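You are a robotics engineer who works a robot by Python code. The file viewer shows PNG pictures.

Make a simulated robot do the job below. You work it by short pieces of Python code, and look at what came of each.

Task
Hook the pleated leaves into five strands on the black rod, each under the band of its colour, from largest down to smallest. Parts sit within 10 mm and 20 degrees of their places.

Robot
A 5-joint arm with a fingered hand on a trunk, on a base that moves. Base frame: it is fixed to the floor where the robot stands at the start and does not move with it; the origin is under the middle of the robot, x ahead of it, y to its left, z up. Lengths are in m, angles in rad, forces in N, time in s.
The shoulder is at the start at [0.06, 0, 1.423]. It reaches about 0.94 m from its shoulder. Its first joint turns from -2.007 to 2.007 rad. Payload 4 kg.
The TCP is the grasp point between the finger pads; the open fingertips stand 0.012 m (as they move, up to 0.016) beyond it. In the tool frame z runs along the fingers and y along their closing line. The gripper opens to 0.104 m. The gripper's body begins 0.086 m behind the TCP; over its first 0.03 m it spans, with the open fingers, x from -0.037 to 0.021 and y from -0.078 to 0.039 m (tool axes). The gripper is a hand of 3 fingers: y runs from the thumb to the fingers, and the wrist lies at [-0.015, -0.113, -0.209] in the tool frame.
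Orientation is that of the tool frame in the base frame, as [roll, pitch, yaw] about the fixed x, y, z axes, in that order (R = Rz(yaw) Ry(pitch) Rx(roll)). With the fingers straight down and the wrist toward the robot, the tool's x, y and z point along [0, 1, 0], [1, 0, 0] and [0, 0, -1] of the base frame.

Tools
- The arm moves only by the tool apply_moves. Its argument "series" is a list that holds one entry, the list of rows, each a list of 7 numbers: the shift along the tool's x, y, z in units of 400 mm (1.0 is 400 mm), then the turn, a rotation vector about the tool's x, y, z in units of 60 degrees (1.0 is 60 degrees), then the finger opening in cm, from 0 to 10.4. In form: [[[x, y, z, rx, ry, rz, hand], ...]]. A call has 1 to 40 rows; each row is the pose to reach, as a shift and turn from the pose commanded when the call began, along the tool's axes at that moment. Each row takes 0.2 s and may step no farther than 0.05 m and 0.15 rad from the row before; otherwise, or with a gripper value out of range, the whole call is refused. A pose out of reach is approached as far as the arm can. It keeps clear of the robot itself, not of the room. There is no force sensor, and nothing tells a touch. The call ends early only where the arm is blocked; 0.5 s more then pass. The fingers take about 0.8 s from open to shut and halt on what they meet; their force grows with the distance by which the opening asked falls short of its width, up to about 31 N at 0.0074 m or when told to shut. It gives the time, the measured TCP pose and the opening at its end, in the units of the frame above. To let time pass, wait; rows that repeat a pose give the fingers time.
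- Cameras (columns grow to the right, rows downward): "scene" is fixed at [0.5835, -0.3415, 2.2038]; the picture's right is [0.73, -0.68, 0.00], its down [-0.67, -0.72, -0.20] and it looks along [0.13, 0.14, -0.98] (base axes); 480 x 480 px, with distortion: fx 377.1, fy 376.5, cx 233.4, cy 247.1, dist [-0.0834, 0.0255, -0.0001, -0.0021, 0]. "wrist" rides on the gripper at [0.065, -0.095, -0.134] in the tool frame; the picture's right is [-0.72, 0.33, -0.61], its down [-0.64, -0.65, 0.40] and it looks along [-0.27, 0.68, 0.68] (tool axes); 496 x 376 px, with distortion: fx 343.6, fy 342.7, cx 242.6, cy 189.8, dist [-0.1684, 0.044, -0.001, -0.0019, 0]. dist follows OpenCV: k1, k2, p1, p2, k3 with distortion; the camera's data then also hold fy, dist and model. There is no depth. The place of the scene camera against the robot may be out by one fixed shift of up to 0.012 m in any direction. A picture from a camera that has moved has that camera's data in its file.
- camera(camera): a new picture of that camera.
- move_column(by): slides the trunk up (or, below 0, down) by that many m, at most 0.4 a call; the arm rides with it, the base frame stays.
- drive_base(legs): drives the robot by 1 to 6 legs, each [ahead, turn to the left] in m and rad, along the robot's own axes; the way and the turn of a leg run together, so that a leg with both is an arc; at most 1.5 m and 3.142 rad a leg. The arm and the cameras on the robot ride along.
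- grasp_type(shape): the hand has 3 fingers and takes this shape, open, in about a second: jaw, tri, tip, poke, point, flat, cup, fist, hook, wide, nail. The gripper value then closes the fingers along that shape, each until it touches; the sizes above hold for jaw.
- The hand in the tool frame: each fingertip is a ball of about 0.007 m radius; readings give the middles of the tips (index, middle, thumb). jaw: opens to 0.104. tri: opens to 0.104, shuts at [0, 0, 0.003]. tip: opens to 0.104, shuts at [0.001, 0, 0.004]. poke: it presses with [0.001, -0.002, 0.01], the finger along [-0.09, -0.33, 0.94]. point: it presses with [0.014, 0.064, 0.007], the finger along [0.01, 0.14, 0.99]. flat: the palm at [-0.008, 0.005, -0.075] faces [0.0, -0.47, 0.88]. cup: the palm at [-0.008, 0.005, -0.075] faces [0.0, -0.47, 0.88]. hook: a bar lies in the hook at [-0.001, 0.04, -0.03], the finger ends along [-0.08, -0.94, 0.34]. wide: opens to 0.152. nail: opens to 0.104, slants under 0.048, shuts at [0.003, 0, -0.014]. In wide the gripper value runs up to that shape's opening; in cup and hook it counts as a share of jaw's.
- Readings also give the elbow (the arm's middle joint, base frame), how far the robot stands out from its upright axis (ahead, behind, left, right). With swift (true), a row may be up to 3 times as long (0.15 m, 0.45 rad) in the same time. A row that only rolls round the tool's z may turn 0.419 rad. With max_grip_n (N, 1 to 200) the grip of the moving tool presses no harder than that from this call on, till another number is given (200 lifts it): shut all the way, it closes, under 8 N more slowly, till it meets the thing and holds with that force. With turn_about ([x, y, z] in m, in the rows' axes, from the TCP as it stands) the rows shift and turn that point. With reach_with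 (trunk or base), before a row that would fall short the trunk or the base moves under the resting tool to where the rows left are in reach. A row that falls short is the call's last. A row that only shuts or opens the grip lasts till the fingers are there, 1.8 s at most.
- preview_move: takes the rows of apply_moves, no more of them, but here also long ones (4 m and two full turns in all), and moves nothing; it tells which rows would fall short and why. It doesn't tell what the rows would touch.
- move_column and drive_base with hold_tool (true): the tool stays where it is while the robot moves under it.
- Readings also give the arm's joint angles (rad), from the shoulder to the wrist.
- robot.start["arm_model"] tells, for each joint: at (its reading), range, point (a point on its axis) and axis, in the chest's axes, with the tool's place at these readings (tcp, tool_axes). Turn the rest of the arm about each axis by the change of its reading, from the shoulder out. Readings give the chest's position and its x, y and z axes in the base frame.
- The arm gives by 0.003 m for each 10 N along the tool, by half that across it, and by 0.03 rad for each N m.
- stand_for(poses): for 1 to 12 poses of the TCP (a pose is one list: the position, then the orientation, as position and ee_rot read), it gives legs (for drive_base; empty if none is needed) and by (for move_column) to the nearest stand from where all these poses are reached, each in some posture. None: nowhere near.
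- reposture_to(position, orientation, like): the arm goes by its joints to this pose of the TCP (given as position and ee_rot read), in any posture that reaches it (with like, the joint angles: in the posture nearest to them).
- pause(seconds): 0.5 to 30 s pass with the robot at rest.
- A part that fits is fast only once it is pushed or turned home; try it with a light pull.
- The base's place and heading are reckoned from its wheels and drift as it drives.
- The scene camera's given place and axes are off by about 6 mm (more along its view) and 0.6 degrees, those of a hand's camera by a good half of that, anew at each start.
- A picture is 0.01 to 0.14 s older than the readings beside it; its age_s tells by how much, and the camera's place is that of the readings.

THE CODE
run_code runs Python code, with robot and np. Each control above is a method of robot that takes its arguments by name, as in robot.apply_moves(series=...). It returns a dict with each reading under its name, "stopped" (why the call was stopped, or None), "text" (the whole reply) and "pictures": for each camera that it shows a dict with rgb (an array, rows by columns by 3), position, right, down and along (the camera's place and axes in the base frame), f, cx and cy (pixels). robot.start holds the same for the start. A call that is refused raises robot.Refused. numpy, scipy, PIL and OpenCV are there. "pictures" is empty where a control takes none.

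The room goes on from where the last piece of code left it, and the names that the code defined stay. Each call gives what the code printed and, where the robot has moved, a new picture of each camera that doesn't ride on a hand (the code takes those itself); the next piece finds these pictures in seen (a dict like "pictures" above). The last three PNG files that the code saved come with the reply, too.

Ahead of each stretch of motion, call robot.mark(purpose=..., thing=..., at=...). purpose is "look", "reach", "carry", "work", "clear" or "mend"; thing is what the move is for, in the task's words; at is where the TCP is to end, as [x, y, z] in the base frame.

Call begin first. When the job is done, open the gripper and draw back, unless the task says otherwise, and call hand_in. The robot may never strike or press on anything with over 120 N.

Request:
begin()

```text
The code runs in /workdir/runs/start0.
clock: 0.0
position: [0.2803, 0.1913, 0.7539]
ee_rot: [2.145, -0.101, 2.232]
finger_gap: 0.1035
shape: jaw
fingertips: [[0.005, 0.0578, 0.0022], [-0.0109, 0.0592, 0.0039], [0.0003, -0.0584, 0.0023]]
joint angles: [-0.653, 2.59, 0.0, 0.92, 0.0, -2.011, 0.101]
elbow: [0.1765, 0.0893, 1.1117]
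trunk travel left (down, up): [-0.936, 0.054]
robot x, y, heading: [-0.0007, 0.002, 0.002]
stands out: [0.329, 0.286, 0.326, 0.326]
chest position: [0.0007, 0.0001, 1.4229]
chest axes: [[1.0, 0.0, 0.0], [0.0, 1.0, -0.0001], [0.0, 0.0001, 1.0]]
at 0 s; pictures: scene
```

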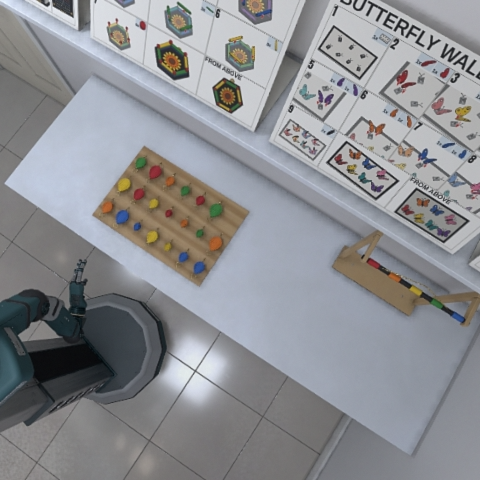

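```python
import json, cv2
from PIL import Image
s=robot.start
for k,v in s.items():
    if k!='pictures': print(k, ':', v)
for k,p in s['pictures'].items():
    print(k,{a:b for a,b in p.items() if a!='rgb'})
im=s['pictures']['scene']['rgb']
def crop(im,x0,y0,x1,y1,sc,name):
    c=im[y0:y1,x0:x1]
    c=cv2.resize(c,None,fx=sc,fy=sc,interpolation=cv2.INTER_CUBIC)
    Image.fromarray(c).save(name)
crop(im,85,135,260,295,6,'a.png')
crop(im,320,215,480,345,6,'b.png')
w=robot.camera(camera='wrist')
print(w['text'])
p=w['pictures']['wrist']
print({a:b for a,b in p.items() if a!='rgb'})
crop(p['rgb'],0,0,496,376,2,'c.png')
```

```text
stopped : None
text : clock: 0.0
position: [0.2803, 0.1913, 0.7539]
ee_rot: [2.145, -0.101, 2.232]
finger_gap: 0.1035
shape: jaw
fingertips: [[0.005, 0.0578, 0.0022], [-0.0109, 0.0592, 0.0039], [0.0003, -0.0584, 0.0023]]
joint angles: [-0.653, 2.59, 0.0, 0.92, 0.0, -2.011, 0.101]
elbow: [0.1765, 0.0893, 1.1117]
trunk travel left (down, up): [-0.936, 0.054]
robot x, y, heading: [-0.0007, 0.002, 0.002]
stands out: [0.329, 0.286, 0.326, 0.326]
chest position: [0.0007, 0.0001, 1.4229]
chest axes: [[1.0, 0.0, 0.0], [0.0, 1.0, -0.0001], [0.0, 0.0001, 1.0]]
clock : 0.0
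position : [0.2803, 0.1913, 0.7539]
ee_rot : [2.145, -0.101, 2.232]
finger_gap : 0.1035
shape : jaw
fingertips : [[0.005, 0.0578, 0.0022], [-0.0109, 0.0592, 0.0039], [0.0003, -0.0584, 0.0023]]
joint angles : [-0.653, 2.59, 0.0, 0.92, 0.0, -2.011, 0.101]
elbow : [0.1765, 0.0893, 1.1117]
trunk travel left (down, up) : [-0.936, 0.054]
robot x, y, heading : [-0.0007, 0.002, 0.002]
stands out : [0.329, 0.286, 0.326, 0.326]
chest position : [0.0007, 0.0001, 1.4229]
chest axes : [[1.0, 0.0, 0.0], [0.0, 1.0, -0.0001], [0.0, 0.0001, 1.0]]
arm_model : {'at': [-0.65206, 2.59042, 0.0, 0.91909, 0.0, -2.0101, 0.10175], 'range': [[-1.95477, 1.95477], [-0.31416, 2.70526], [0.0, 0.0], [0.03491, 2.56563], [0.0, 0.0], [-2.00713, 2.00713], [-3.00197, 3.00197]], 'point': [[0.06, -0.0002, -0.0999], [0.06, -0.0002, 0.0001], [0.1024, 0.0322, -0.0867], [0.176, 0.0884, -0.3086], [0.1713, 0.0848, -0.4279], [0.1023, 0.0322, -0.6529], [0.1578, 0.0746, -0.648]], 'axis': [[0.0, 0.0001, -1.0], [-0.6068, 0.7948, 0.0001], [0.0, 0.0, 0.0], [-0.6068, 0.7948, 0.0001], [0.0, 0.0, 0.0], [-0.6068, 0.7948, 0.0001], [0.7928, 0.6053, 0.0714]], 'slides': [False, False, False, False, False, False, False], 'tcp': [0.2796, 0.1909, -0.6696], 'tool_axes': [[-0.6094, 0.7863, 0.1013], [0.4813, 0.2653, 0.8354], [0.6301, 0.5579, -0.5401]]}
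scene {'position': array([ 0.5835, -0.3415,  2.2038]), 'right': array([ 0.7304, -0.6831,  0.    ]), 'down': array([-0.6699, -0.7163, -0.195 ]), 'along': array([ 0.1332,  0.1424, -0.9808]), 'f': 377.1, 'cx': 233.4, 'cy': 247.1, 'fy': 376.5, 'dist': array([-0.0834,  0.0255, -0.0001, -0.0021,  0.    ]), 'model': 'radial', 'age_s': 0.068}
wrist {'position': array([0.11  , 0.1423, 0.7535]), 'right': array([ 0.209 , -0.8208,  0.5316]), 'down': array([ 0.3308, -0.4521, -0.8284]), 'along': array([0.9202, 0.349 , 0.1771]), 'f': 343.6, 'cx': 242.6, 'cy': 189.8, 'fy': 342.7, 'dist': array([-0.1684,  0.044 , -0.001 , -0.0019,  0.    ]), 'model': 'radial', 'age_s': 0.016}
taken
{'position': array([0.11  , 0.1423, 0.7535]), 'right': array([ 0.209 , -0.8208,  0.5316]), 'down': array([ 0.3308, -0.4521, -0.8284]), 'along': array([0.9202, 0.349 , 0.1771]), 'f': 343.6, 'cx': 242.6, 'cy': 189.8, 'fy': 342.7, 'dist': array([-0.1684,  0.044 , -0.001 , -0.0019,  0.    ]), 'model': 'radial', 'age_s': 0.016}
at 0 s; pictures: a.png, b.png, c.png
```

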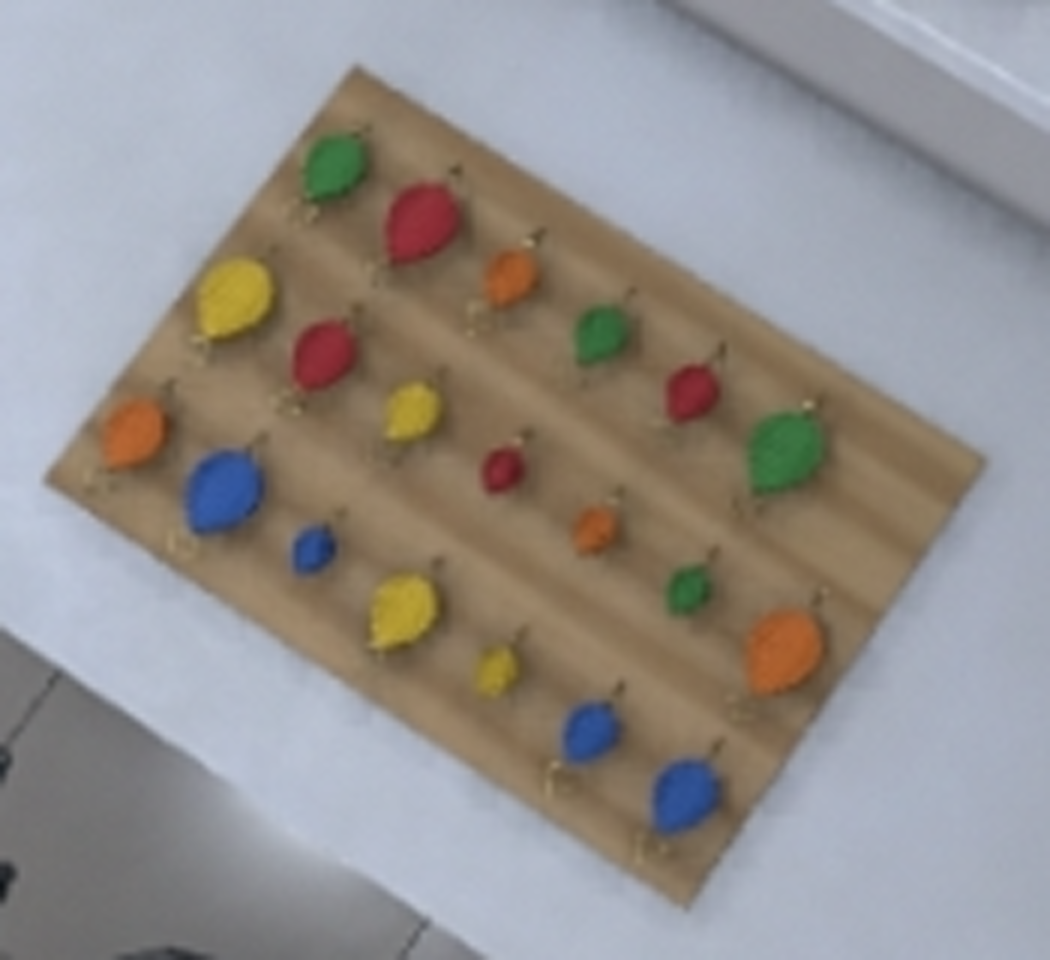

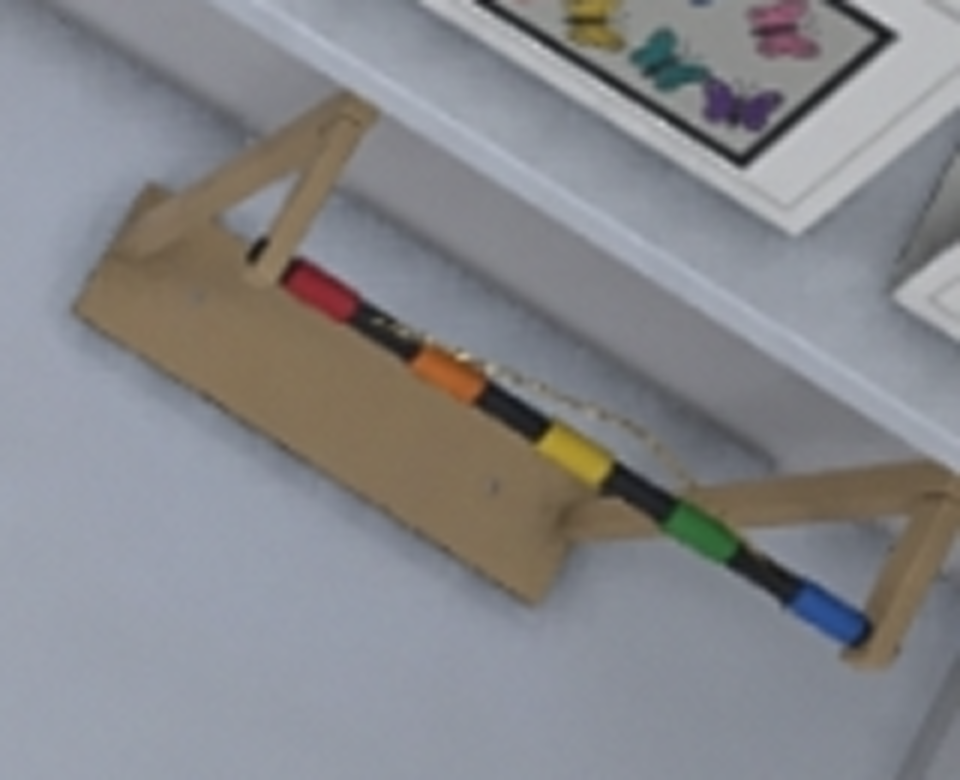

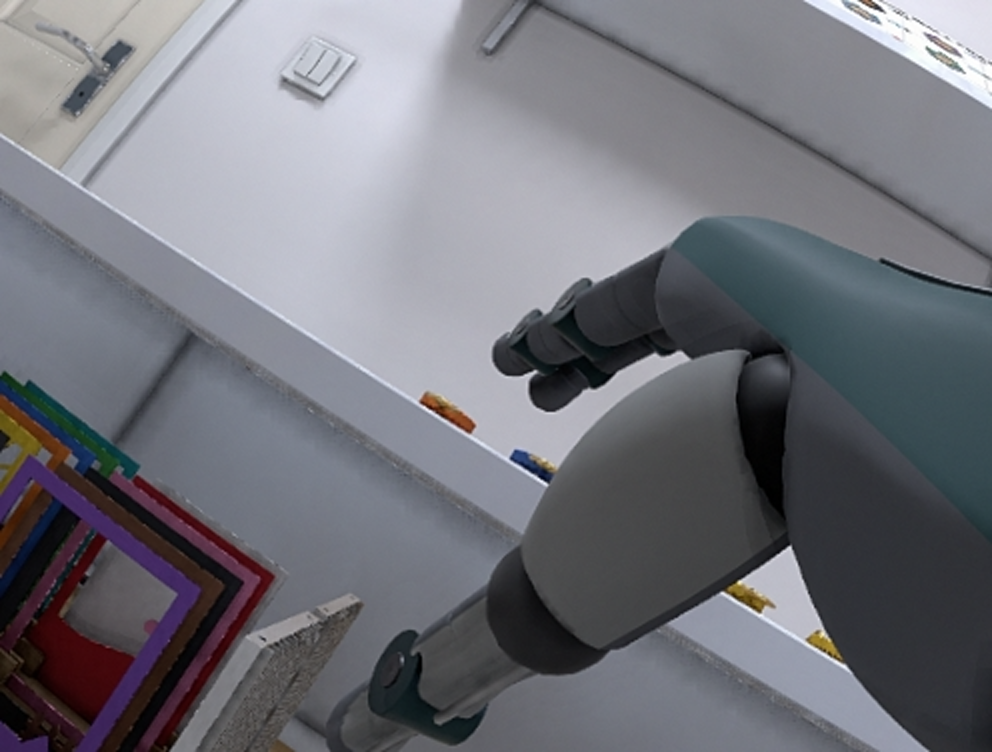

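```python
from scipy.spatial.transform import Rotation as Rot
from scipy.optimize import least_squares
np.set_printoptions(precision=4,suppress=True,linewidth=160)
def Kof(p): return np.array([[p['f'],0,p['cx']],[0,p['fy'],p['cy']],[0,0,1.]])
def Rcam(p): return np.array([p['right'],p['down'],p['along']]).T
def ray(p,uv):
    uv=np.array(uv,float).reshape(-1,1,2)
    n=cv2.undistortPointsIter(uv,Kof(p),np.array(p['dist']),None,None,(cv2.TERM_CRITERIA_COUNT|cv2.TERM_CRITERIA_EPS,50,1e-9)).reshape(-1,2)
    d=np.c_[n,np.ones(len(n))]@Rcam(p).T
    return d/np.linalg.norm(d,axis=1,keepdims=True)
def proj(p,X):
    X=np.array(X,float).reshape(-1,3)
    c=(X-p['position'])@Rcam(p)
    uv,_=cv2.projectPoints(c,np.zeros(3),np.zeros(3),Kof(p),np.array(p['dist']))
    return uv.reshape(-1,2)
def onz(p,uv,z):
    d=ray(p,uv); t=(z-p['position'][2])/d[:,2]
    return p['position']+d*t[:,None]
S0=s['pictures']['scene']; W0=w['pictures']['wrist']
# table front edge in wrist picture
for z in (0.76,0.78,0.8,0.82):
    print(z,onz(S0,[[5,183],[412,454],[92,75]],z).round(3).tolist())
d=ray(W0,[[0,68],[210,200],[400,322]])
print(d)
for x in (0.3,0.35,0.4):
    t=(x-W0['position'][0])/d[:,0]; print((W0['position']+d*t[:,None]).round(3).tolist())
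crop(im,0,0,480,480,2,'a.png')
```

```text
0.76 [[0.273, 0.715, 0.76], [0.73, -1.143, 0.76], [0.855, 0.861, 0.76]]
0.78 [[0.277, 0.7, 0.78], [0.728, -1.132, 0.78], [0.851, 0.844, 0.78]]
0.8 [[0.281, 0.686, 0.8], [0.726, -1.121, 0.8], [0.847, 0.828, 0.8]]
0.82 [[0.285, 0.671, 0.82], [0.724, -1.11, 0.82], [0.843, 0.811, 0.82]]
[[ 0.4712  0.8796  0.0657]
 [ 0.9058  0.4115  0.1014]
 [ 0.976  -0.2022  0.0807]]
[[0.3, 0.497, 0.78], [0.3, 0.229, 0.775], [0.3, 0.103, 0.769]]
[[0.35, 0.59, 0.787], [0.35, 0.251, 0.78], [0.35, 0.093, 0.773]]
[[0.4, 0.684, 0.794], [0.4, 0.274, 0.786], [0.4, 0.082, 0.777]]
at 0 s; pictures: a.png
```

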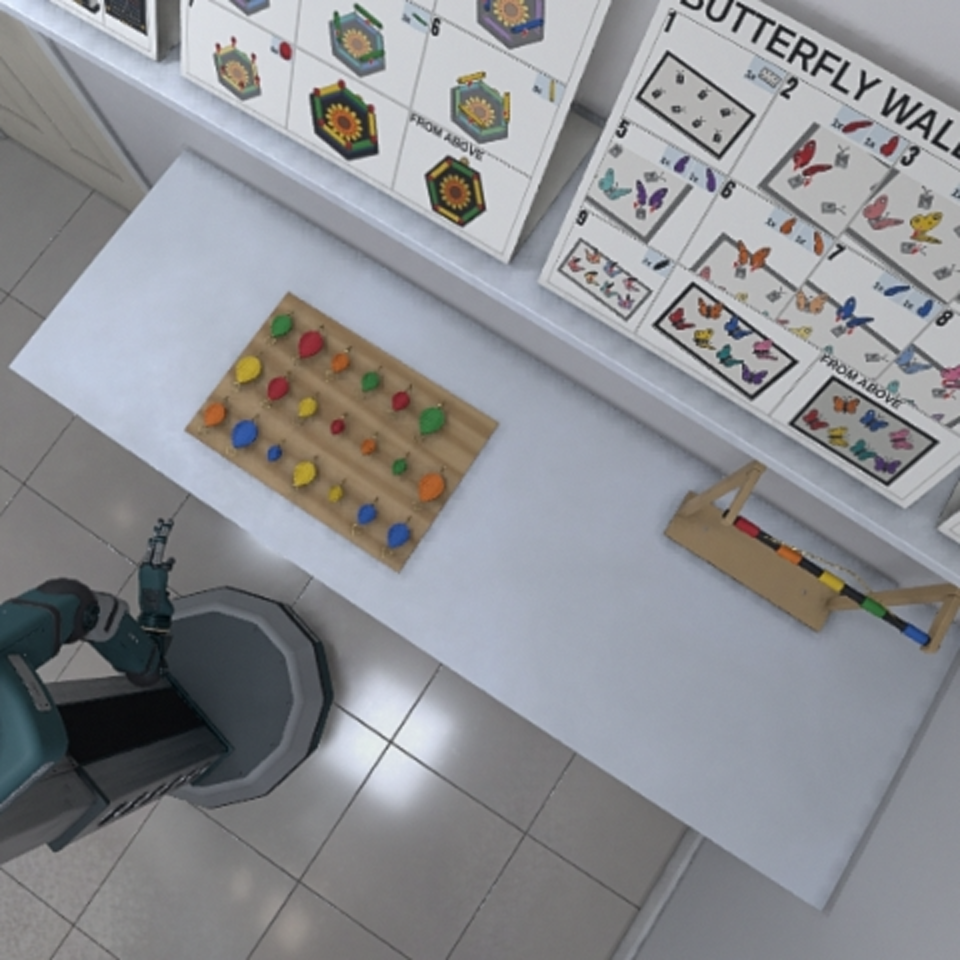

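```python
def tri(obs):
    A=np.zeros((3,3));b=np.zeros(3)
    for p,uv in obs:
        d=ray(p,[uv])[0]; M=np.eye(3)-np.outer(d,d); A+=M; b+=M@p['position']
    X=np.linalg.solve(A,b)
    return X,[ (proj(p,X)[0]-np.array(uv)).round(1).tolist() for p,uv in obs]
def A(u,v): return (85+(u+.5)/6-.5,135+(v+.5)/6-.5)
def B(u,v): return (320+(u+.5)/6-.5,215+(v+.5)/6-.5)
print('orange',tri([(S0,A(135,432)),(W0,(223.5,205.5))]))
print('blue',tri([(S0,A(224,492)),(W0,(268,233))]))
print('yel',tri([(S0,A(404,610)),(W0,(373,298))]))
zt=0.785
print('board',onz(S0,[A(45,480),A(356,64),A(988,461),A(688,910)],zt+0.005))
print('stand base',onz(S0,[B(74,308),B(152,184),B(533,604),B(600,490)],zt+0.012))
for name,foot,top in (('L',B(140,245),B(350,108)),('R',B(572,522),B(945,485))):
    f=onz(S0,[foot],zt+0.012)[0]
    d=ray(S0,[top])[0]
    t=((f-S0['position'])[:2]@d[:2])/(d[:2]@d[:2]); print(name,f,S0['position']+t*d)
for z in (1.1,1.15,1.2,1.25):
    print(z,onz(S0,[B(320,290),B(449,373),B(577,454),B(702,533),B(828,612)],z).round(3).tolist())
crop(W0['rgb'],190,180,300,260,8,'a.png')
crop(W0['rgb'],345,275,445,345,8,'b.png')
```

```text
orange (array([0.5253, 0.3132, 0.804 ]), [[0.7, 0.3], [-1.2, -1.8]])
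blue (array([0.541 , 0.2445, 0.8029]), [[0.1, 0.1], [-0.2, -0.3]])
yel (array([0.5748, 0.0969, 0.8037]), [[1.3, 1.6], [-4.4, -4.6]])
board [[ 0.4593  0.3382  0.79  ]
 [ 0.799   0.4229  0.79  ]
 [ 0.9177 -0.0747  0.79  ]
 [ 0.5796 -0.1583  0.79  ]]
stand base [[ 0.9978 -0.4458  0.797 ]
 [ 1.0925 -0.4247  0.797 ]
 [ 1.0763 -0.7769  0.797 ]
 [ 1.1609 -0.7592  0.797 ]]
L [ 1.058  -0.4468  0.797 ] [ 1.0587 -0.4436  1.1609]
R [ 1.1326 -0.76    0.797 ] [ 1.1304 -0.7629  1.1736]
1.1 [[1.006, -0.503, 1.1], [1.023, -0.576, 1.1], [1.041, -0.649, 1.1], [1.059, -0.72, 1.1], [1.077, -0.791, 1.1]]
1.15 [[0.987, -0.495, 1.15], [1.004, -0.566, 1.15], [1.021, -0.635, 1.15], [1.037, -0.703, 1.15], [1.054, -0.771, 1.15]]
1.2 [[0.968, -0.488, 1.2], [0.984, -0.555, 1.2], [1.0, -0.621, 1.2], [1.016, -0.686, 1.2], [1.032, -0.751, 1.2]]
1.25 [[0.949, -0.481, 1.25], [0.964, -0.544, 1.25], [0.979, -0.607, 1.25], [0.994, -0.669, 1.25], [1.01, -0.73, 1.25]]
at 0 s; pictures: a.png, b.png
```

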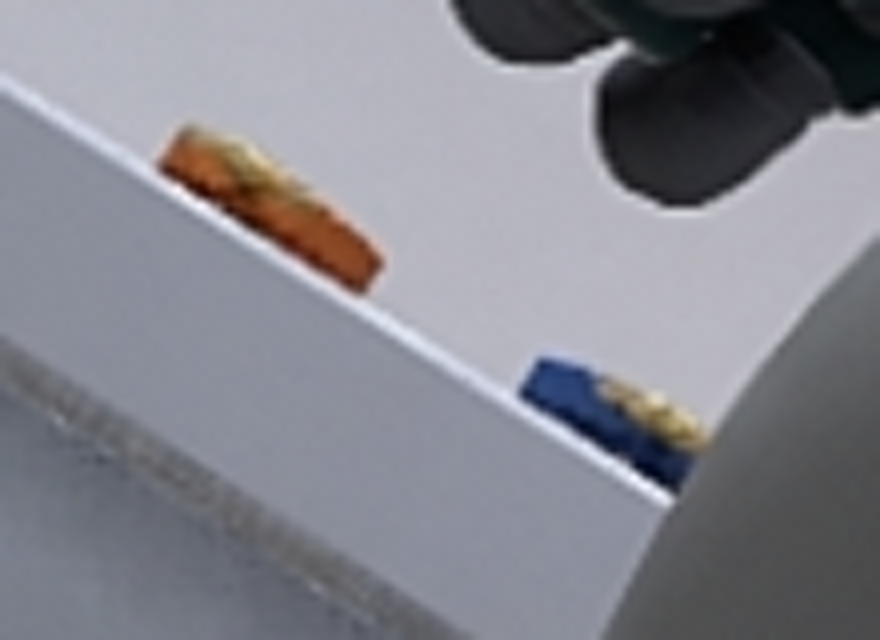

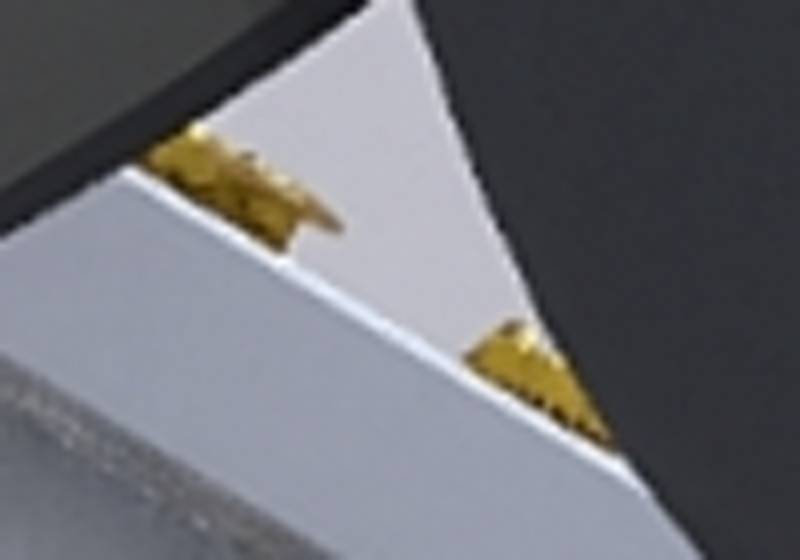

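```python
def upright(p,look,f=500,size=(1000,800),up=(0,0,1)):
    look=np.array(look,float);look/=np.linalg.norm(look)
    r=np.cross(look,up);r/=np.linalg.norm(r);d=np.cross(look,r)
    Wd,H=size
    uu,vv=np.meshgrid(np.arange(Wd)-Wd/2,np.arange(H)-H/2)
    D=uu[...,None]/f*r+vv[...,None]/f*d+look
    c=D@Rcam(p)
    x=c[...,0]/c[...,2];y=c[...,1]/c[...,2];r2=x*x+y*y
    k1,k2,p1,p2,k3=p['dist']
    k=1+k1*r2+k2*r2*r2
    xd=x*k+2*p1*x*y+p2*(r2+2*x*x);yd=y*k+p1*(r2+2*y*y)+2*p2*x*y
    mx=(xd*p['f']+p['cx']).astype(np.float32);my=(yd*p['fy']+p['cy']).astype(np.float32)
    mx[(c[...,2]<0.05)|(r2>1.6)]=-10
    out=cv2.remap(p['rgb'],mx,my,cv2.INTER_CUBIC)
    q=dict(position=np.array(p['position']),right=r,down=d,along=look,f=f,fy=f,cx=Wd/2,cy=H/2,dist=np.zeros(5),rgb=out)
    return q
def save(im,name): Image.fromarray(im).save(name)
nT=np.array([0.971,0.239,0]);nT/=np.linalg.norm(nT);rT=np.array([nT[1],-nT[0],0]);UP=np.array([0,0,1.])
q=upright(W0,nT+[0,0.25,-0.1],f=500,size=(1100,900));save(q['rgb'],'a.png')
crop(im,0,270,200,440,5,'b.png')
for z in (0.0,0.1,0.2,0.3):
    print(z,onz(S0,[[166,345],[112,294],[110,403],[85,340],[115,375]],z).round(3).tolist())
AM=s['arm_model'];JI=[0,1,3,5,6]
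def fk_chest(q):
    R=np.eye(3);t=np.zeros(3);pts=[]
    for k,j in enumerate(JI):
        ax=np.array(AM['axis'][j]);ax=ax/np.linalg.norm(ax);pt=np.array(AM['point'][j])
        pts.append(R@pt+t)
        Rj=Rot.from_rotvec(ax*(q[k]-AM['at'][j])).as_matrix()
        t=t+R@(pt-Rj@pt);R=R@Rj
    R0=Rot.from_matrix(np.array(AM['tool_axes']).T).as_matrix()
    return R@np.array(AM['tcp'])+t,R@R0,pts
for qq in ([0,0,0,0,0],[0,np.pi/2,0,0,0],[0,np.pi/2,0.5,0,0],[0,np.pi/2,0,0.5,0],[0,np.pi/2,0,0,np.pi/2]):
    P,R,pts=fk_chest(qq);print(qq,P,np.array(pts).round(4).tolist());print(R.T)
```

```text
0.0 [[0.213, -0.176, 0.0], [0.172, 0.259, 0.0], [-0.233, -0.202, 0.0], [-0.115, 0.163, 0.0], [-0.112, -0.104, 0.0]]
0.1 [[0.229, -0.183, 0.1], [0.19, 0.232, 0.1], [-0.195, -0.208, 0.1], [-0.083, 0.14, 0.1], [-0.08, -0.115, 0.1]]
0.2 [[0.246, -0.191, 0.2], [0.209, 0.205, 0.2], [-0.158, -0.215, 0.2], [-0.052, 0.117, 0.2], [-0.049, -0.126, 0.2]]
0.3 [[0.263, -0.198, 0.3], [0.228, 0.177, 0.3], [-0.121, -0.221, 0.3], [-0.02, 0.094, 0.3], [-0.017, -0.137, 0.3]]
[0, 0, 0, 0, 0] [0.0953 0.0148 0.9296] [[0.06, -0.0002, -0.0999], [0.06, -0.0002, 0.0001], [0.0973, -0.0002, 0.3395], [0.06, -0.0003, 0.6941], [0.0601, -0.0003, 0.7641]]
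[[ 0.0001  1.      0.0002]
 [-0.7987 -0.      0.6018]
 [ 0.6018 -0.0002  0.7987]]
[0, 1.5707963267948966, 0, 0, 0] [ 0.9895  0.0149 -0.0352] [[0.06, -0.0002, -0.0999], [0.06, -0.0002, 0.0001], [0.3994, -0.0002, -0.0372], [0.754, -0.0002, 0.0001], [0.824, -0.0002, 0.0]]
[[ 0.      1.      0.    ]
 [ 0.6018 -0.0001  0.7987]
 [ 0.7987 -0.     -0.6018]]
[0, 1.5707963267948966, 0.5, 0, 0] [ 0.9182  0.0149 -0.3183] [[0.06, -0.0002, -0.0999], [0.06, -0.0002, 0.0001], [0.3994, -0.0002, -0.0372], [0.7285, -0.0002, -0.1745], [0.7899, -0.0001, -0.2081]]
[[-0.      1.      0.    ]
 [ 0.911  -0.      0.4124]
 [ 0.4124  0.     -0.911 ]]
[0, 1.5707963267948966, 0, 0.5, 0] [ 0.9437  0.0149 -0.1437] [[0.06, -0.0002, -0.0999], [0.06, -0.0002, 0.0001], [0.3994, -0.0002, -0.0372], [0.754, -0.0002, 0.0001], [0.8154, -0.0002, -0.0336]]
[[-0.      1.      0.    ]
 [ 0.911  -0.      0.4124]
 [ 0.4124  0.     -0.911 ]]
[0, 1.5707963267948966, 0, 0, 1.5707963267948966] [0.9895 0.035  0.015 ] [[0.06, -0.0002, -0.0999], [0.06, -0.0002, 0.0001], [0.3994, -0.0002, -0.0372], [0.754, -0.0002, 0.0001], [0.824, -0.0002, 0.0]]
[[ 0.0001 -0.      1.    ]
 [ 0.6018 -0.7986 -0.0001]
 [ 0.7986  0.6018 -0.    ]]
at 0 s; pictures: a.png, b.png
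```

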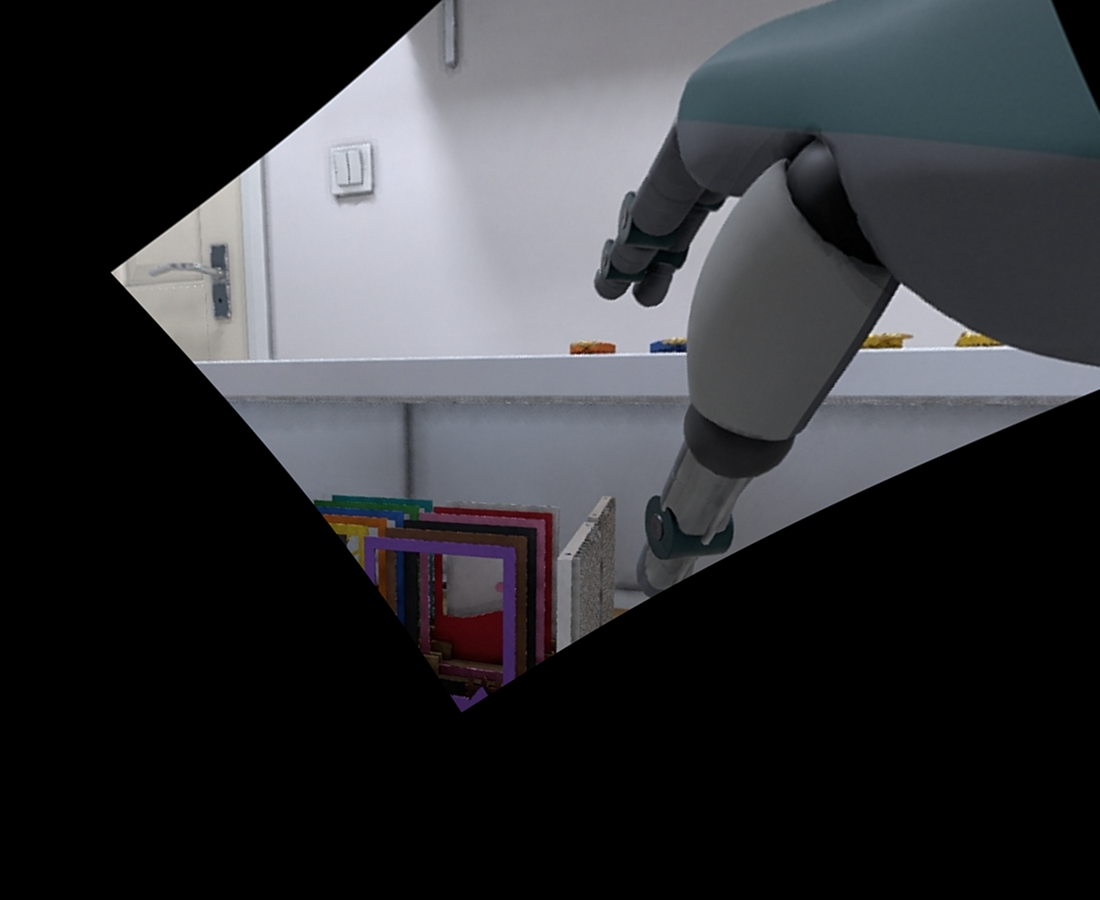

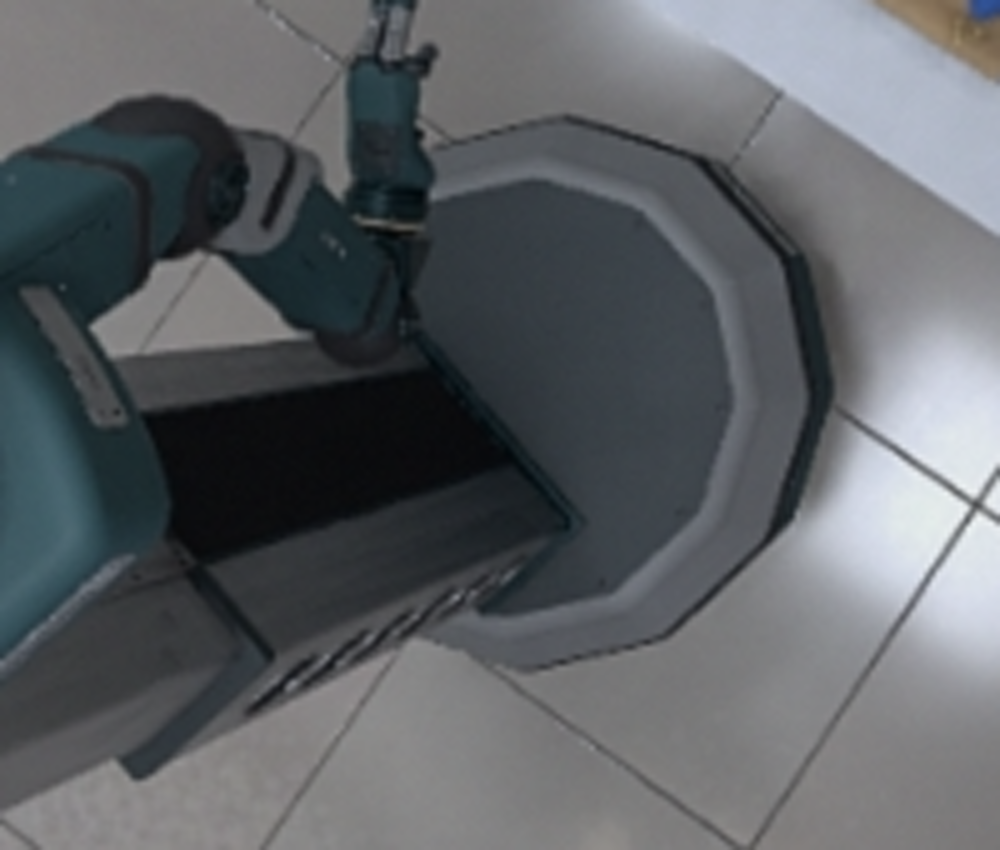

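```python
ST=dict(s)
LO=np.array([AM['range'][j][0] for j in JI]);HI=np.array([AM['range'][j][1] for j in JI])
def upd(r):
    global ST
    if 'position' in r: ST=dict(r)
    return r
def curq(st=None):
    st=st or ST; return np.array(st['joint angles'])[JI]
def chest(st=None):
    st=st or ST
    return np.array(st['chest position'],float),Rot.from_matrix(np.array(st['chest axes']).T).as_matrix()
def curpose(st=None):
    st=st or ST; return np.array(st['position'],float),Rot.from_euler('xyz',st['ee_rot']).as_matrix()
def fk(q,ch=None):
    cp,cR=ch or chest();P,R,pts=fk_chest(q)
    return cp+cR@P,cR@R,[cp+cR@x for x in pts]
def ik(P,R,q0,ch=None,wr=0.02,pt=np.zeros(3)):
    def f(q):
        p,r,_=fk(q,ch)
        return np.r_[p+r@pt-P,wr*Rot.from_matrix(r@R.T).as_rotvec()]
    o=least_squares(f,np.clip(q0,LO+0.011,HI-0.011),bounds=(LO+0.01,HI-0.01),xtol=1e-10,ftol=1e-12)
    return o.x,np.linalg.norm(o.fun[:3]),np.degrees(np.linalg.norm(o.fun[3:])/wr)
def rows_from(poses,hands,ref=None):
    P0,R0=ref or curpose()
    if np.isscalar(hands): hands=[hands]*len(poses)
    return [[*(R0.T@(P-P0)/0.4).tolist(),*(Rot.from_matrix(R0.T@R).as_rotvec()/np.radians(60)).tolist(),float(h)] for (P,R),h in zip(poses,hands)]
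CAMP=np.array([0.065,-0.095,-0.134])
P0,R0=curpose();CAMR=R0.T@Rcam(W0);CAMP=R0.T@(W0['position']-P0);print(CAMP,CAMR.T)
def camat(P,R):
    C=R@CAMR;return dict(W0,position=P+R@CAMP,right=C[:,0],down=C[:,1],along=C[:,2])
print(fk(curq())[0],P0,np.degrees(Rot.from_matrix(fk(curq())[1]@R0.T).magnitude()))
LEAF={ 'g2':A(336,166),'r1':A(423,221),'o3':A(511,277),'g3':A(601,334),'r3':A(692,392),'g1':A(786,451),
 'y1':A(236,296),'r2':A(324,355),'y3':A(412,411),'r4':A(503,469),'o4':A(596,530),'g4':A(689,589),'o1':A(785,650),
 'o2':A(135,432),'b1':A(224,492),'b4':A(314,549),'y2':A(404,610),'y4':A(497,670),'b3':A(591,732),'b2':A(686,795)}
LP={k:onz(S0,[v],0.805)[0] for k,v in LEAF.items()}
for k,v in LP.items(): print(k,v,round(v@nT,3),round(v@rT,3))
for z in (1.2,1.3,1.4,1.5): print('shelf edge',z,(onz(S0,[B(372,105),B(955,462),(91,36)],z)@nT).round(3))
print('wall',onz(S0,[(92,75),B(250,140)],0.785)@nT,'edge',onz(S0,[(5,183),(412,454)],0.785)@nT)
```

```text
[ 0.0655 -0.0953 -0.1343] [[-0.7186  0.3256 -0.6145]
 [-0.6406 -0.6536  0.4031]
 [-0.2703  0.6833  0.6782]]
[0.2801 0.1911 0.7535] [0.2803 0.1913 0.7539] 0.0723639540506393
g2 [0.7393 0.3672 0.805 ] 0.806 -0.18
r1 [0.7562 0.2972 0.805 ] 0.805 -0.108
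o3 [0.7728 0.2274 0.805 ] 0.805 -0.036
g3 [0.7897 0.1572 0.805 ] 0.804 0.036
r3 [0.8064 0.0871 0.805 ] 0.804 0.108
g1 [0.8238 0.0161 0.805 ] 0.804 0.181
y1 [0.6321 0.3422 0.805 ] 0.696 -0.181
r2 [0.6482 0.2707 0.805 ] 0.694 -0.108
y3 [0.6654 0.2019 0.805 ] 0.694 -0.037
r4 [0.6828 0.1318 0.805 ] 0.695 0.035
o4 [0.6996 0.0604 0.805 ] 0.694 0.109
g4 [ 0.717  -0.0091  0.805 ] 0.694 0.18
o1 [ 0.7347 -0.08    0.805 ] 0.694 0.253
o2 [0.5242 0.3156 0.805 ] 0.584 -0.181
b1 [0.541  0.2441 0.805 ] 0.584 -0.108
b4 [0.5592 0.1749 0.805 ] 0.585 -0.036
y2 [0.5754 0.1047 0.805 ] 0.584 0.036
y4 [0.5931 0.0348 0.805 ] 0.584 0.108
b3 [ 0.6102 -0.0356  0.805 ] 0.584 0.18
b2 [ 0.627 -0.106  0.805] 0.583 0.253
shelf edge 1.2 [0.913 0.916 0.979]
shelf edge 1.3 [0.87  0.873 0.93 ]
shelf edge 1.4 [0.827 0.83  0.881]
shelf edge 1.5 [0.785 0.787 0.831]
wall [1.026  1.0242] edge [0.4364 0.4365]
at 0 s; pictures: none, as the robot has not moved
```

```python
def q_for(P,pitch,roll,ch=None,q0=None,pt=np.zeros(3)):
    # pitch: roll axis below horizontal (rad)
    def full(x): return np.array([x[0],x[1],x[2],np.pi/2+pitch-x[1]-x[2],roll])
    def f(x):
        p,r,_=fk(full(x),ch);return p+r@pt-P
    cp,cR=ch or chest();d=cR.T@(P-cp)-[0.06,0,0]
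    x0=np.array([-np.arctan2(d[1],d[0]),1.5,1.2]) if q0 is None else q0[:3]
    o=least_squares(f,np.clip(x0,LO[:3]+.02,HI[:3]-.02),bounds=(LO[:3]+.01,HI[:3]-.01),xtol=1e-12,ftol=1e-12)
    return full(o.x),np.linalg.norm(o.fun)
HANDPTS=np.array([[0.006,0.066,0.01],[-0.011,0.066,0.01],[0,-0.067,0.01],[0.024,0.074,-0.06],[-0.028,0.074,-0.06],[0.021,-0.078,-0.09],[-0.037,-0.078,-0.09],[0.021,0.039,-0.1],[-0.037,0.039,-0.1],[0.08,-0.11,-0.145],[-0.015,-0.113,-0.209]])
def jpath(qs,step=0.035,astep=0.12,ch=None,ease=True):
    # smooth path through joint waypoints, resampled to row limits
    from scipy.interpolate import PchipInterpolator
    qs=np.array(qs)
    ps=[fk(q,ch) for q in qs]
    seg=[max(np.linalg.norm(a[0]-b[0])/step,Rot.from_matrix(a[1]@b[1].T).magnitude()/astep,1e-3) for a,b in zip(ps[:-1],ps[1:])]
    t=np.r_[0,np.cumsum(seg)];f=PchipInterpolator(t,qs)
    tt=np.linspace(0,t[-1],200);pp=[fk(f(x),ch) for x in tt]
    c=np.r_[0,np.cumsum([max(np.linalg.norm(a[0]-b[0])/step,Rot.from_matrix(a[1]@b[1].T).magnitude()/astep,1e-9) for a,b in zip(pp[:-1],pp[1:])])]
    n=max(1,int(np.ceil(c[-1])))
    return [f(np.interp(x,c,tt)) for x in np.linspace(0,c[-1],n+1)[1:]]
q0=curq()
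qa,e=q_for(np.array([0.30,0.18,0.88]),np.radians(12),0.5);print(qa,e)
qb,e=q_for(np.array([0.47,0.19,0.875]),np.radians(38),np.radians(80));print(qb,e)
path=jpath([q0,qa,qb])
for q in path:
    P,R,pts=fk(q);H=P+HANDPTS@R.T
    print(q.round(2),P,'max n',(H@nT).max().round(3),'min z',H[:,2].min().round(3),'wrist',pts[3].round(2))
c=camat(*fk(qb)[:2]);print(c['position']);print({k:proj(c,v)[0].round().tolist() for k,v in LP.items()})
rows=rows_from([fk(q)[:2] for q in path],10.4)
print(robot.preview_move(series=[rows])['text'])
```

```text
[-0.5444  2.0358  1.8544 -2.11    0.5   ] 7.163135230105779e-13
[-0.352   1.6428  1.8211 -1.2299  1.3963] 1.619833287131299e-09
[-0.63  2.45  1.18 -2.06  0.18] [0.2805 0.1863 0.7732] max n 0.369 min z 0.715 wrist [0.1  0.03 0.81]
[-0.61  2.33  1.41 -2.08  0.25] [0.2771 0.1795 0.7961] max n 0.368 min z 0.742 wrist [0.1  0.03 0.85]
[-0.59  2.22  1.62 -2.1   0.33] [0.2745 0.1734 0.824 ] max n 0.367 min z 0.774 wrist [0.1  0.03 0.89]
[-0.57  2.11  1.8  -2.11  0.42] [0.2796 0.1719 0.8562] max n 0.374 min z 0.81 wrist [0.11 0.03 0.93]
[-0.54  2.04  1.85 -2.11  0.5 ] [0.3004 0.1802 0.8803] max n 0.396 min z 0.836 wrist [0.12 0.04 0.95]
[-0.53  1.98  1.85 -2.1   0.57] [0.3269 0.1913 0.8972] max n 0.423 min z 0.853 wrist [0.15 0.05 0.96]
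[-0.51  1.93  1.85 -2.08  0.66] [0.3545 0.2012 0.9134] max n 0.452 min z 0.871 wrist [0.17 0.06 0.96]
[-0.48  1.87  1.85 -2.03  0.75] [0.3835 0.2095 0.9278] max n 0.481 min z 0.888 wrist [0.19 0.07 0.97]
[-0.46  1.8   1.85 -1.95  0.86] [0.4129 0.2154 0.9382] max n 0.511 min z 0.904 wrist [0.22 0.08 0.98]
[-0.44  1.75  1.85 -1.86  0.96] [0.4369 0.2178 0.9416] max n 0.535 min z 0.914 wrist [0.24 0.09 0.99]
[-0.42  1.71  1.85 -1.75  1.05] [0.4547 0.2172 0.9388] max n 0.552 min z 0.918 wrist [0.26 0.09 1.  ]
[-0.4   1.69  1.84 -1.65  1.13] [0.4669 0.2144 0.9313] max n 0.563 min z 0.917 wrist [0.28 0.09 1.  ]
[-0.39  1.67  1.84 -1.54  1.21] [0.474  0.21   0.9203] max n 0.569 min z 0.908 wrist [0.29 0.09 1.01]
[-0.37  1.65  1.83 -1.44  1.27] [0.4766 0.2043 0.9068] max n 0.568 min z 0.888 wrist [0.29 0.09 1.01]
[-0.36  1.65  1.83 -1.33  1.34] [0.4752 0.1976 0.8915] max n 0.563 min z 0.866 wrist [0.3  0.09 1.01]
[-0.35  1.64  1.82 -1.23  1.4 ] [0.47  0.19  0.875] max n 0.553 min z 0.843 wrist [0.3  0.09 1.01]
[0.3837 0.1655 1.0278]
{'g2': [58.0, 153.0], 'r1': [106.0, 120.0], 'o3': [154.0, 88.0], 'g3': [201.0, 57.0], 'r3': [247.0, 30.0], 'g1': [290.0, 4.0], 'y1': [73.0, 210.0], 'r2': [132.0, 170.0], 'y3': [189.0, 130.0], 'r4': [246.0, 92.0], 'o4': [300.0, 58.0], 'g4': [347.0, 28.0], 'o1': [389.0, 2.0], 'o2': [101.0, 296.0], 'b1': [175.0, 245.0], 'b4': [245.0, 193.0], 'y2': [314.0, 145.0], 'y4': [373.0, 101.0], 'b3': [426.0, 64.0], 'b2': [470.0, 31.0]}
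would fall short: row 1, 2, 3, 4, 5, 6, 7, 8, 9, 10, 11 (row 1: joint 4 at its end (1 is at the shoulder); short by 0.02 m and 0.105 rad; another posture of the arm reaches the last pose; with reach_with the robot looks for a place from which the rows are in reach)
fingertips at the last pose, as now bent (base frame): [[0.519, 0.162, 0.862], [0.512, 0.156, 0.848], [0.423, 0.223, 0.888]]
at 0 s; pictures: scene
```

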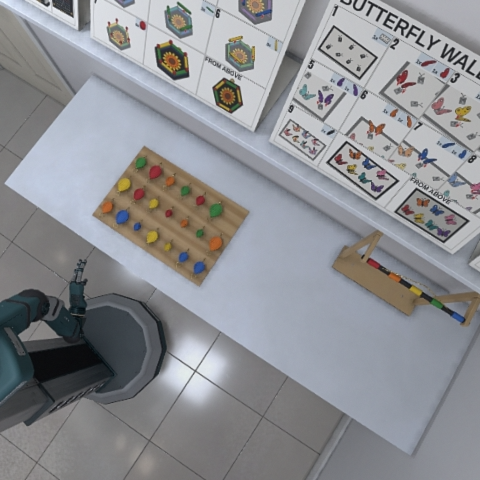

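```python
qa,e=q_for(np.array([0.30,0.18,0.87]),np.radians(24),0.6);print(qa,e)
qm,e=q_for(np.array([0.39,0.19,0.895]),np.radians(30),1.0);print(qm,e)
qb,e=q_for(np.array([0.475,0.19,0.87]),np.radians(38),np.radians(80));print(qb,e)
q0c=np.clip(q0,LO+0.002,HI)
path=jpath([q0c,qa,qm,qb])
for q in path:
    P,R,pts=fk(q);H=P+HANDPTS@R.T
    print(q.round(2),P,'max n',(H@nT).max().round(3),'min z',H[:,2].min().round(3))
rows=rows_from([fk(q)[:2] for q in path],10.4)
pv=robot.preview_move(series=[rows]);print(pv['text'])
PICS=[]
def snap(name=None,sc=2):
    r=robot.camera(camera='wrist');p=r['pictures']['wrist'];p['st']={k:v for k,v in ST.items() if k not in('pictures','text')};PICS.append(p)
    if name: crop(p['rgb'],0,0,496,376,sc,name)
    return p
if 'would fall short' not in pv['text']:
    robot.mark(purpose='look',thing='pleated leaves on the board',at=fk(qb)[0].tolist())
    r=upd(robot.apply_moves(series=[rows]));print(r['text'])
    W1=snap('a.png',3)
    print(fk(qb)[0],Rot.from_matrix(fk(qb)[1]).as_euler('xyz'))
```

```text
[-0.537   1.9266  1.9639 -1.9008  0.6   ] 1.0246131545150394e-14
[-0.424   1.7064  1.9853 -1.5973  1.    ] 1.075023762206415e-12
[-0.3482  1.6544  1.7944 -1.2147  1.3963] 4.754211208306868e-10
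[-0.64  2.48  1.13 -2.    0.16] [0.2775 0.1874 0.7576] max n 0.367 min z 0.7
[-0.63  2.38  1.32 -2.    0.22] [0.2733 0.1822 0.7687] max n 0.366 min z 0.715
[-0.61  2.28  1.51 -1.99  0.28] [0.2687 0.1765 0.7848] max n 0.364 min z 0.737
[-0.6   2.18  1.68 -1.97  0.35] [0.2655 0.1714 0.8055] max n 0.362 min z 0.763
[-0.58  2.08  1.83 -1.95  0.43] [0.2672 0.1688 0.8299] max n 0.365 min z 0.792
[-0.55  1.98  1.94 -1.92  0.53] [0.2807 0.1724 0.8553] max n 0.379 min z 0.822
[-0.53  1.91  1.97 -1.89  0.62] [0.3071 0.1828 0.8739] max n 0.406 min z 0.842
[-0.5   1.84  1.97 -1.84  0.72] [0.3367 0.1917 0.8874] max n 0.437 min z 0.859
[-0.47  1.78  1.98 -1.76  0.81] [0.362  0.1952 0.8953] max n 0.462 min z 0.872
[-0.45  1.74  1.98 -1.68  0.91] [0.3799 0.1941 0.8977] max n 0.479 min z 0.88
[-0.42  1.71  1.99 -1.6   1.  ] [0.39  0.19  0.895] max n 0.486 min z 0.883
[-0.4   1.69  1.97 -1.52  1.09] [0.401  0.1867 0.8897] max n 0.494 min z 0.874
[-0.38  1.67  1.93 -1.42  1.19] [0.4213 0.1866 0.8839] max n 0.511 min z 0.863
[-0.36  1.66  1.87 -1.32  1.29] [0.4476 0.1883 0.8776] max n 0.534 min z 0.851
[-0.35  1.65  1.79 -1.21  1.4 ] [0.475 0.19  0.87 ] max n 0.557 min z 0.838
every row is in reach
fingertips at the last pose, as now bent (base frame): [[0.524, 0.162, 0.857], [0.517, 0.156, 0.843], [0.428, 0.223, 0.883]]
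clock: 3.6
position: [0.4727, 0.1902, 0.8695]
ee_rot: [-2.715, -0.889, 0.626]
finger_gap: 0.1035
shape: jaw
fingertips: [[0.005, 0.0578, 0.0022], [-0.0109, 0.0592, 0.0039], [0.0003, -0.0584, 0.0023]]
joint angles: [-0.347, 1.655, 0.0, 1.794, 0.0, -1.215, 1.398]
elbow: [0.3729, 0.1125, 1.3582]
joints allow a turn about the tool's z of: [0.0, 0.0]
trunk travel left (down, up): [-0.936, 0.054]
robot x, y, heading: [-0.0007, 0.002, 0.002]
stands out: [0.536, 0.286, 0.326, 0.326]
chest position: [0.0005, 0.0, 1.4229]
chest axes: [[1.0, 0.0, 0.0001], [0.0, 1.0, -0.0001], [-0.0001, 0.0001, 1.0]]
[0.4749 0.1899 0.87  ] [-2.7147 -0.8884  0.6273]
at 4 s; pictures: scene, a.png
```

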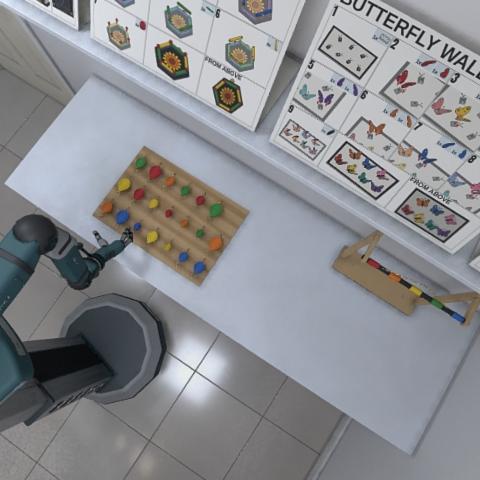

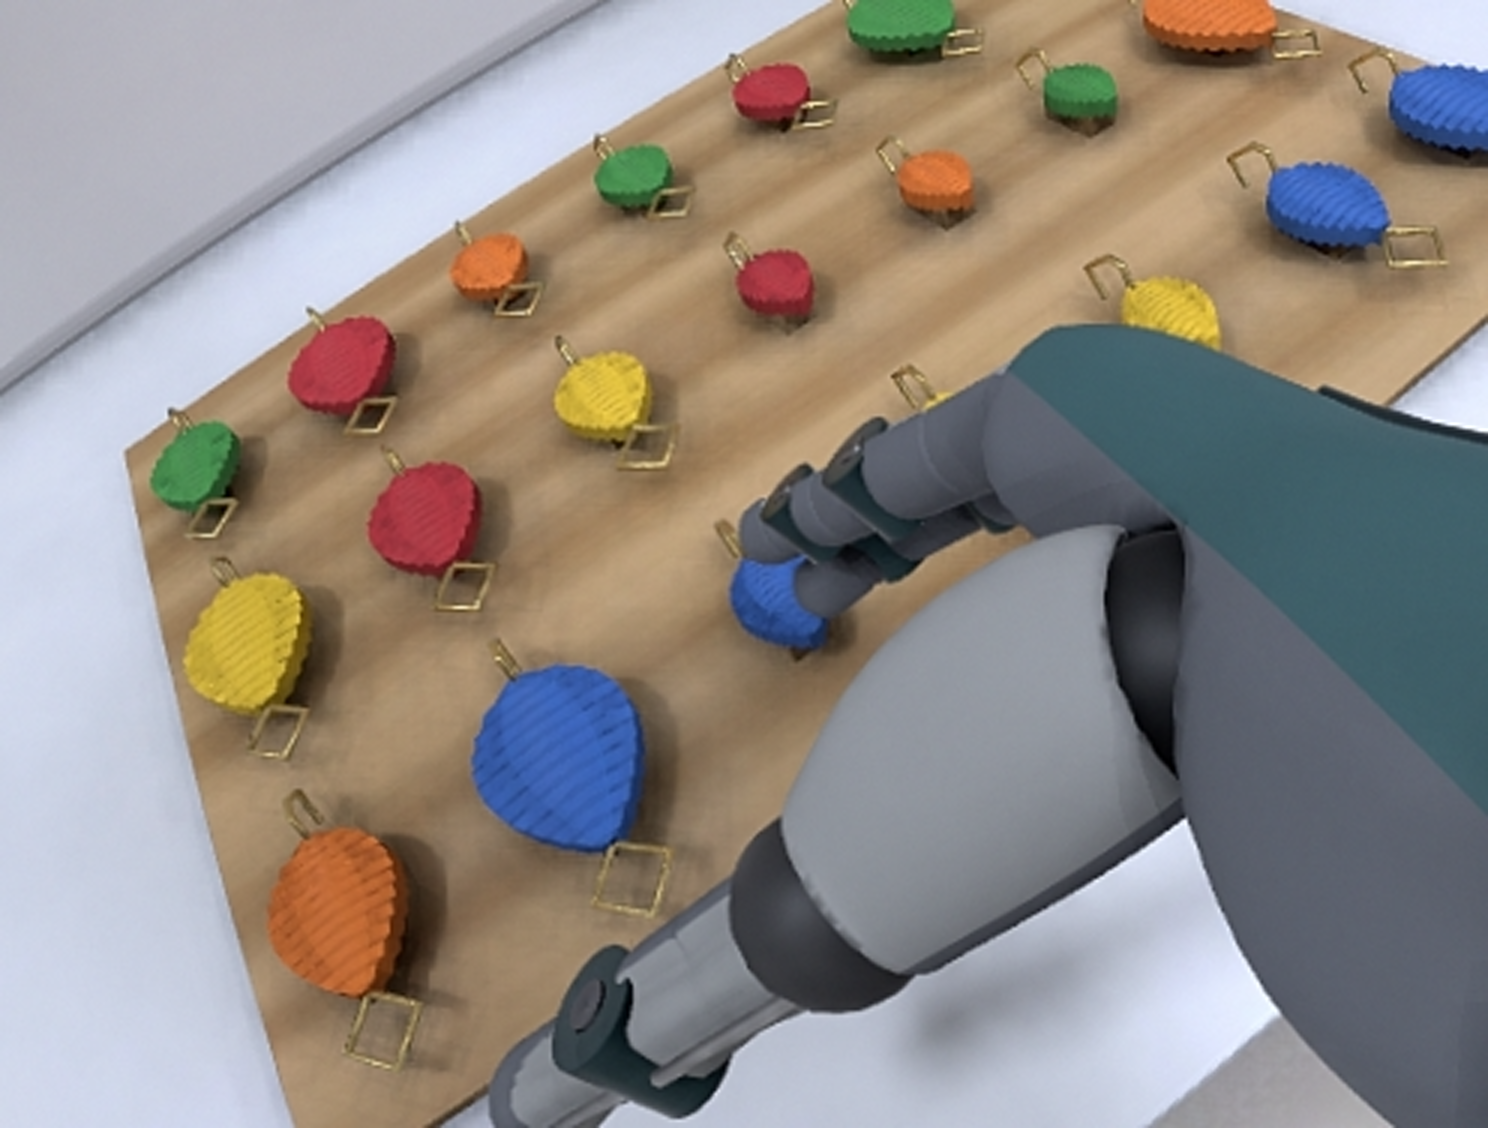

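```python
crop(W1['rgb'],330,5,496,120,8,'a.png')
crop(W1['rgb'],70,195,240,365,7,'b.png')
q=upright(W1,[0,0,-1],f=700,size=(1400,1400),up=nT);
def ortho(p,c,ex,ey,res=0.0004,size=(1200,1000)):
    Wd,H=size
    uu,vv=np.meshgrid(np.arange(Wd)-Wd/2,np.arange(H)-H/2)
    X=np.array(c)+uu[...,None]*res*np.array(ex)-vv[...,None]*res*np.array(ey)
    cc=(X-p['position'])@Rcam(p)
    x=cc[...,0]/cc[...,2];y=cc[...,1]/cc[...,2];r2=x*x+y*y
    k1,k2,p1,p2,k3=p['dist'];k=1+k1*r2+k2*r2*r2
    xd=x*k+2*p1*x*y+p2*(r2+2*x*x);yd=y*k+p1*(r2+2*y*y)+2*p2*x*y
    mx=(xd*p['f']+p['cx']).astype(np.float32);my=(yd*p['fy']+p['cy']).astype(np.float32)
    mx[(cc[...,2]<0.02)|(r2>1.6)]=-10
    return cv2.remap(p['rgb'],mx,my,cv2.INTER_CUBIC)
o=ortho(W1,0.7*nT+0.036*rT+0.803*UP,rT,nT,0.0004,(1400,1000));save(o,'c.png')
```

```text
at 4 s; pictures: a.png, b.png, c.png
```

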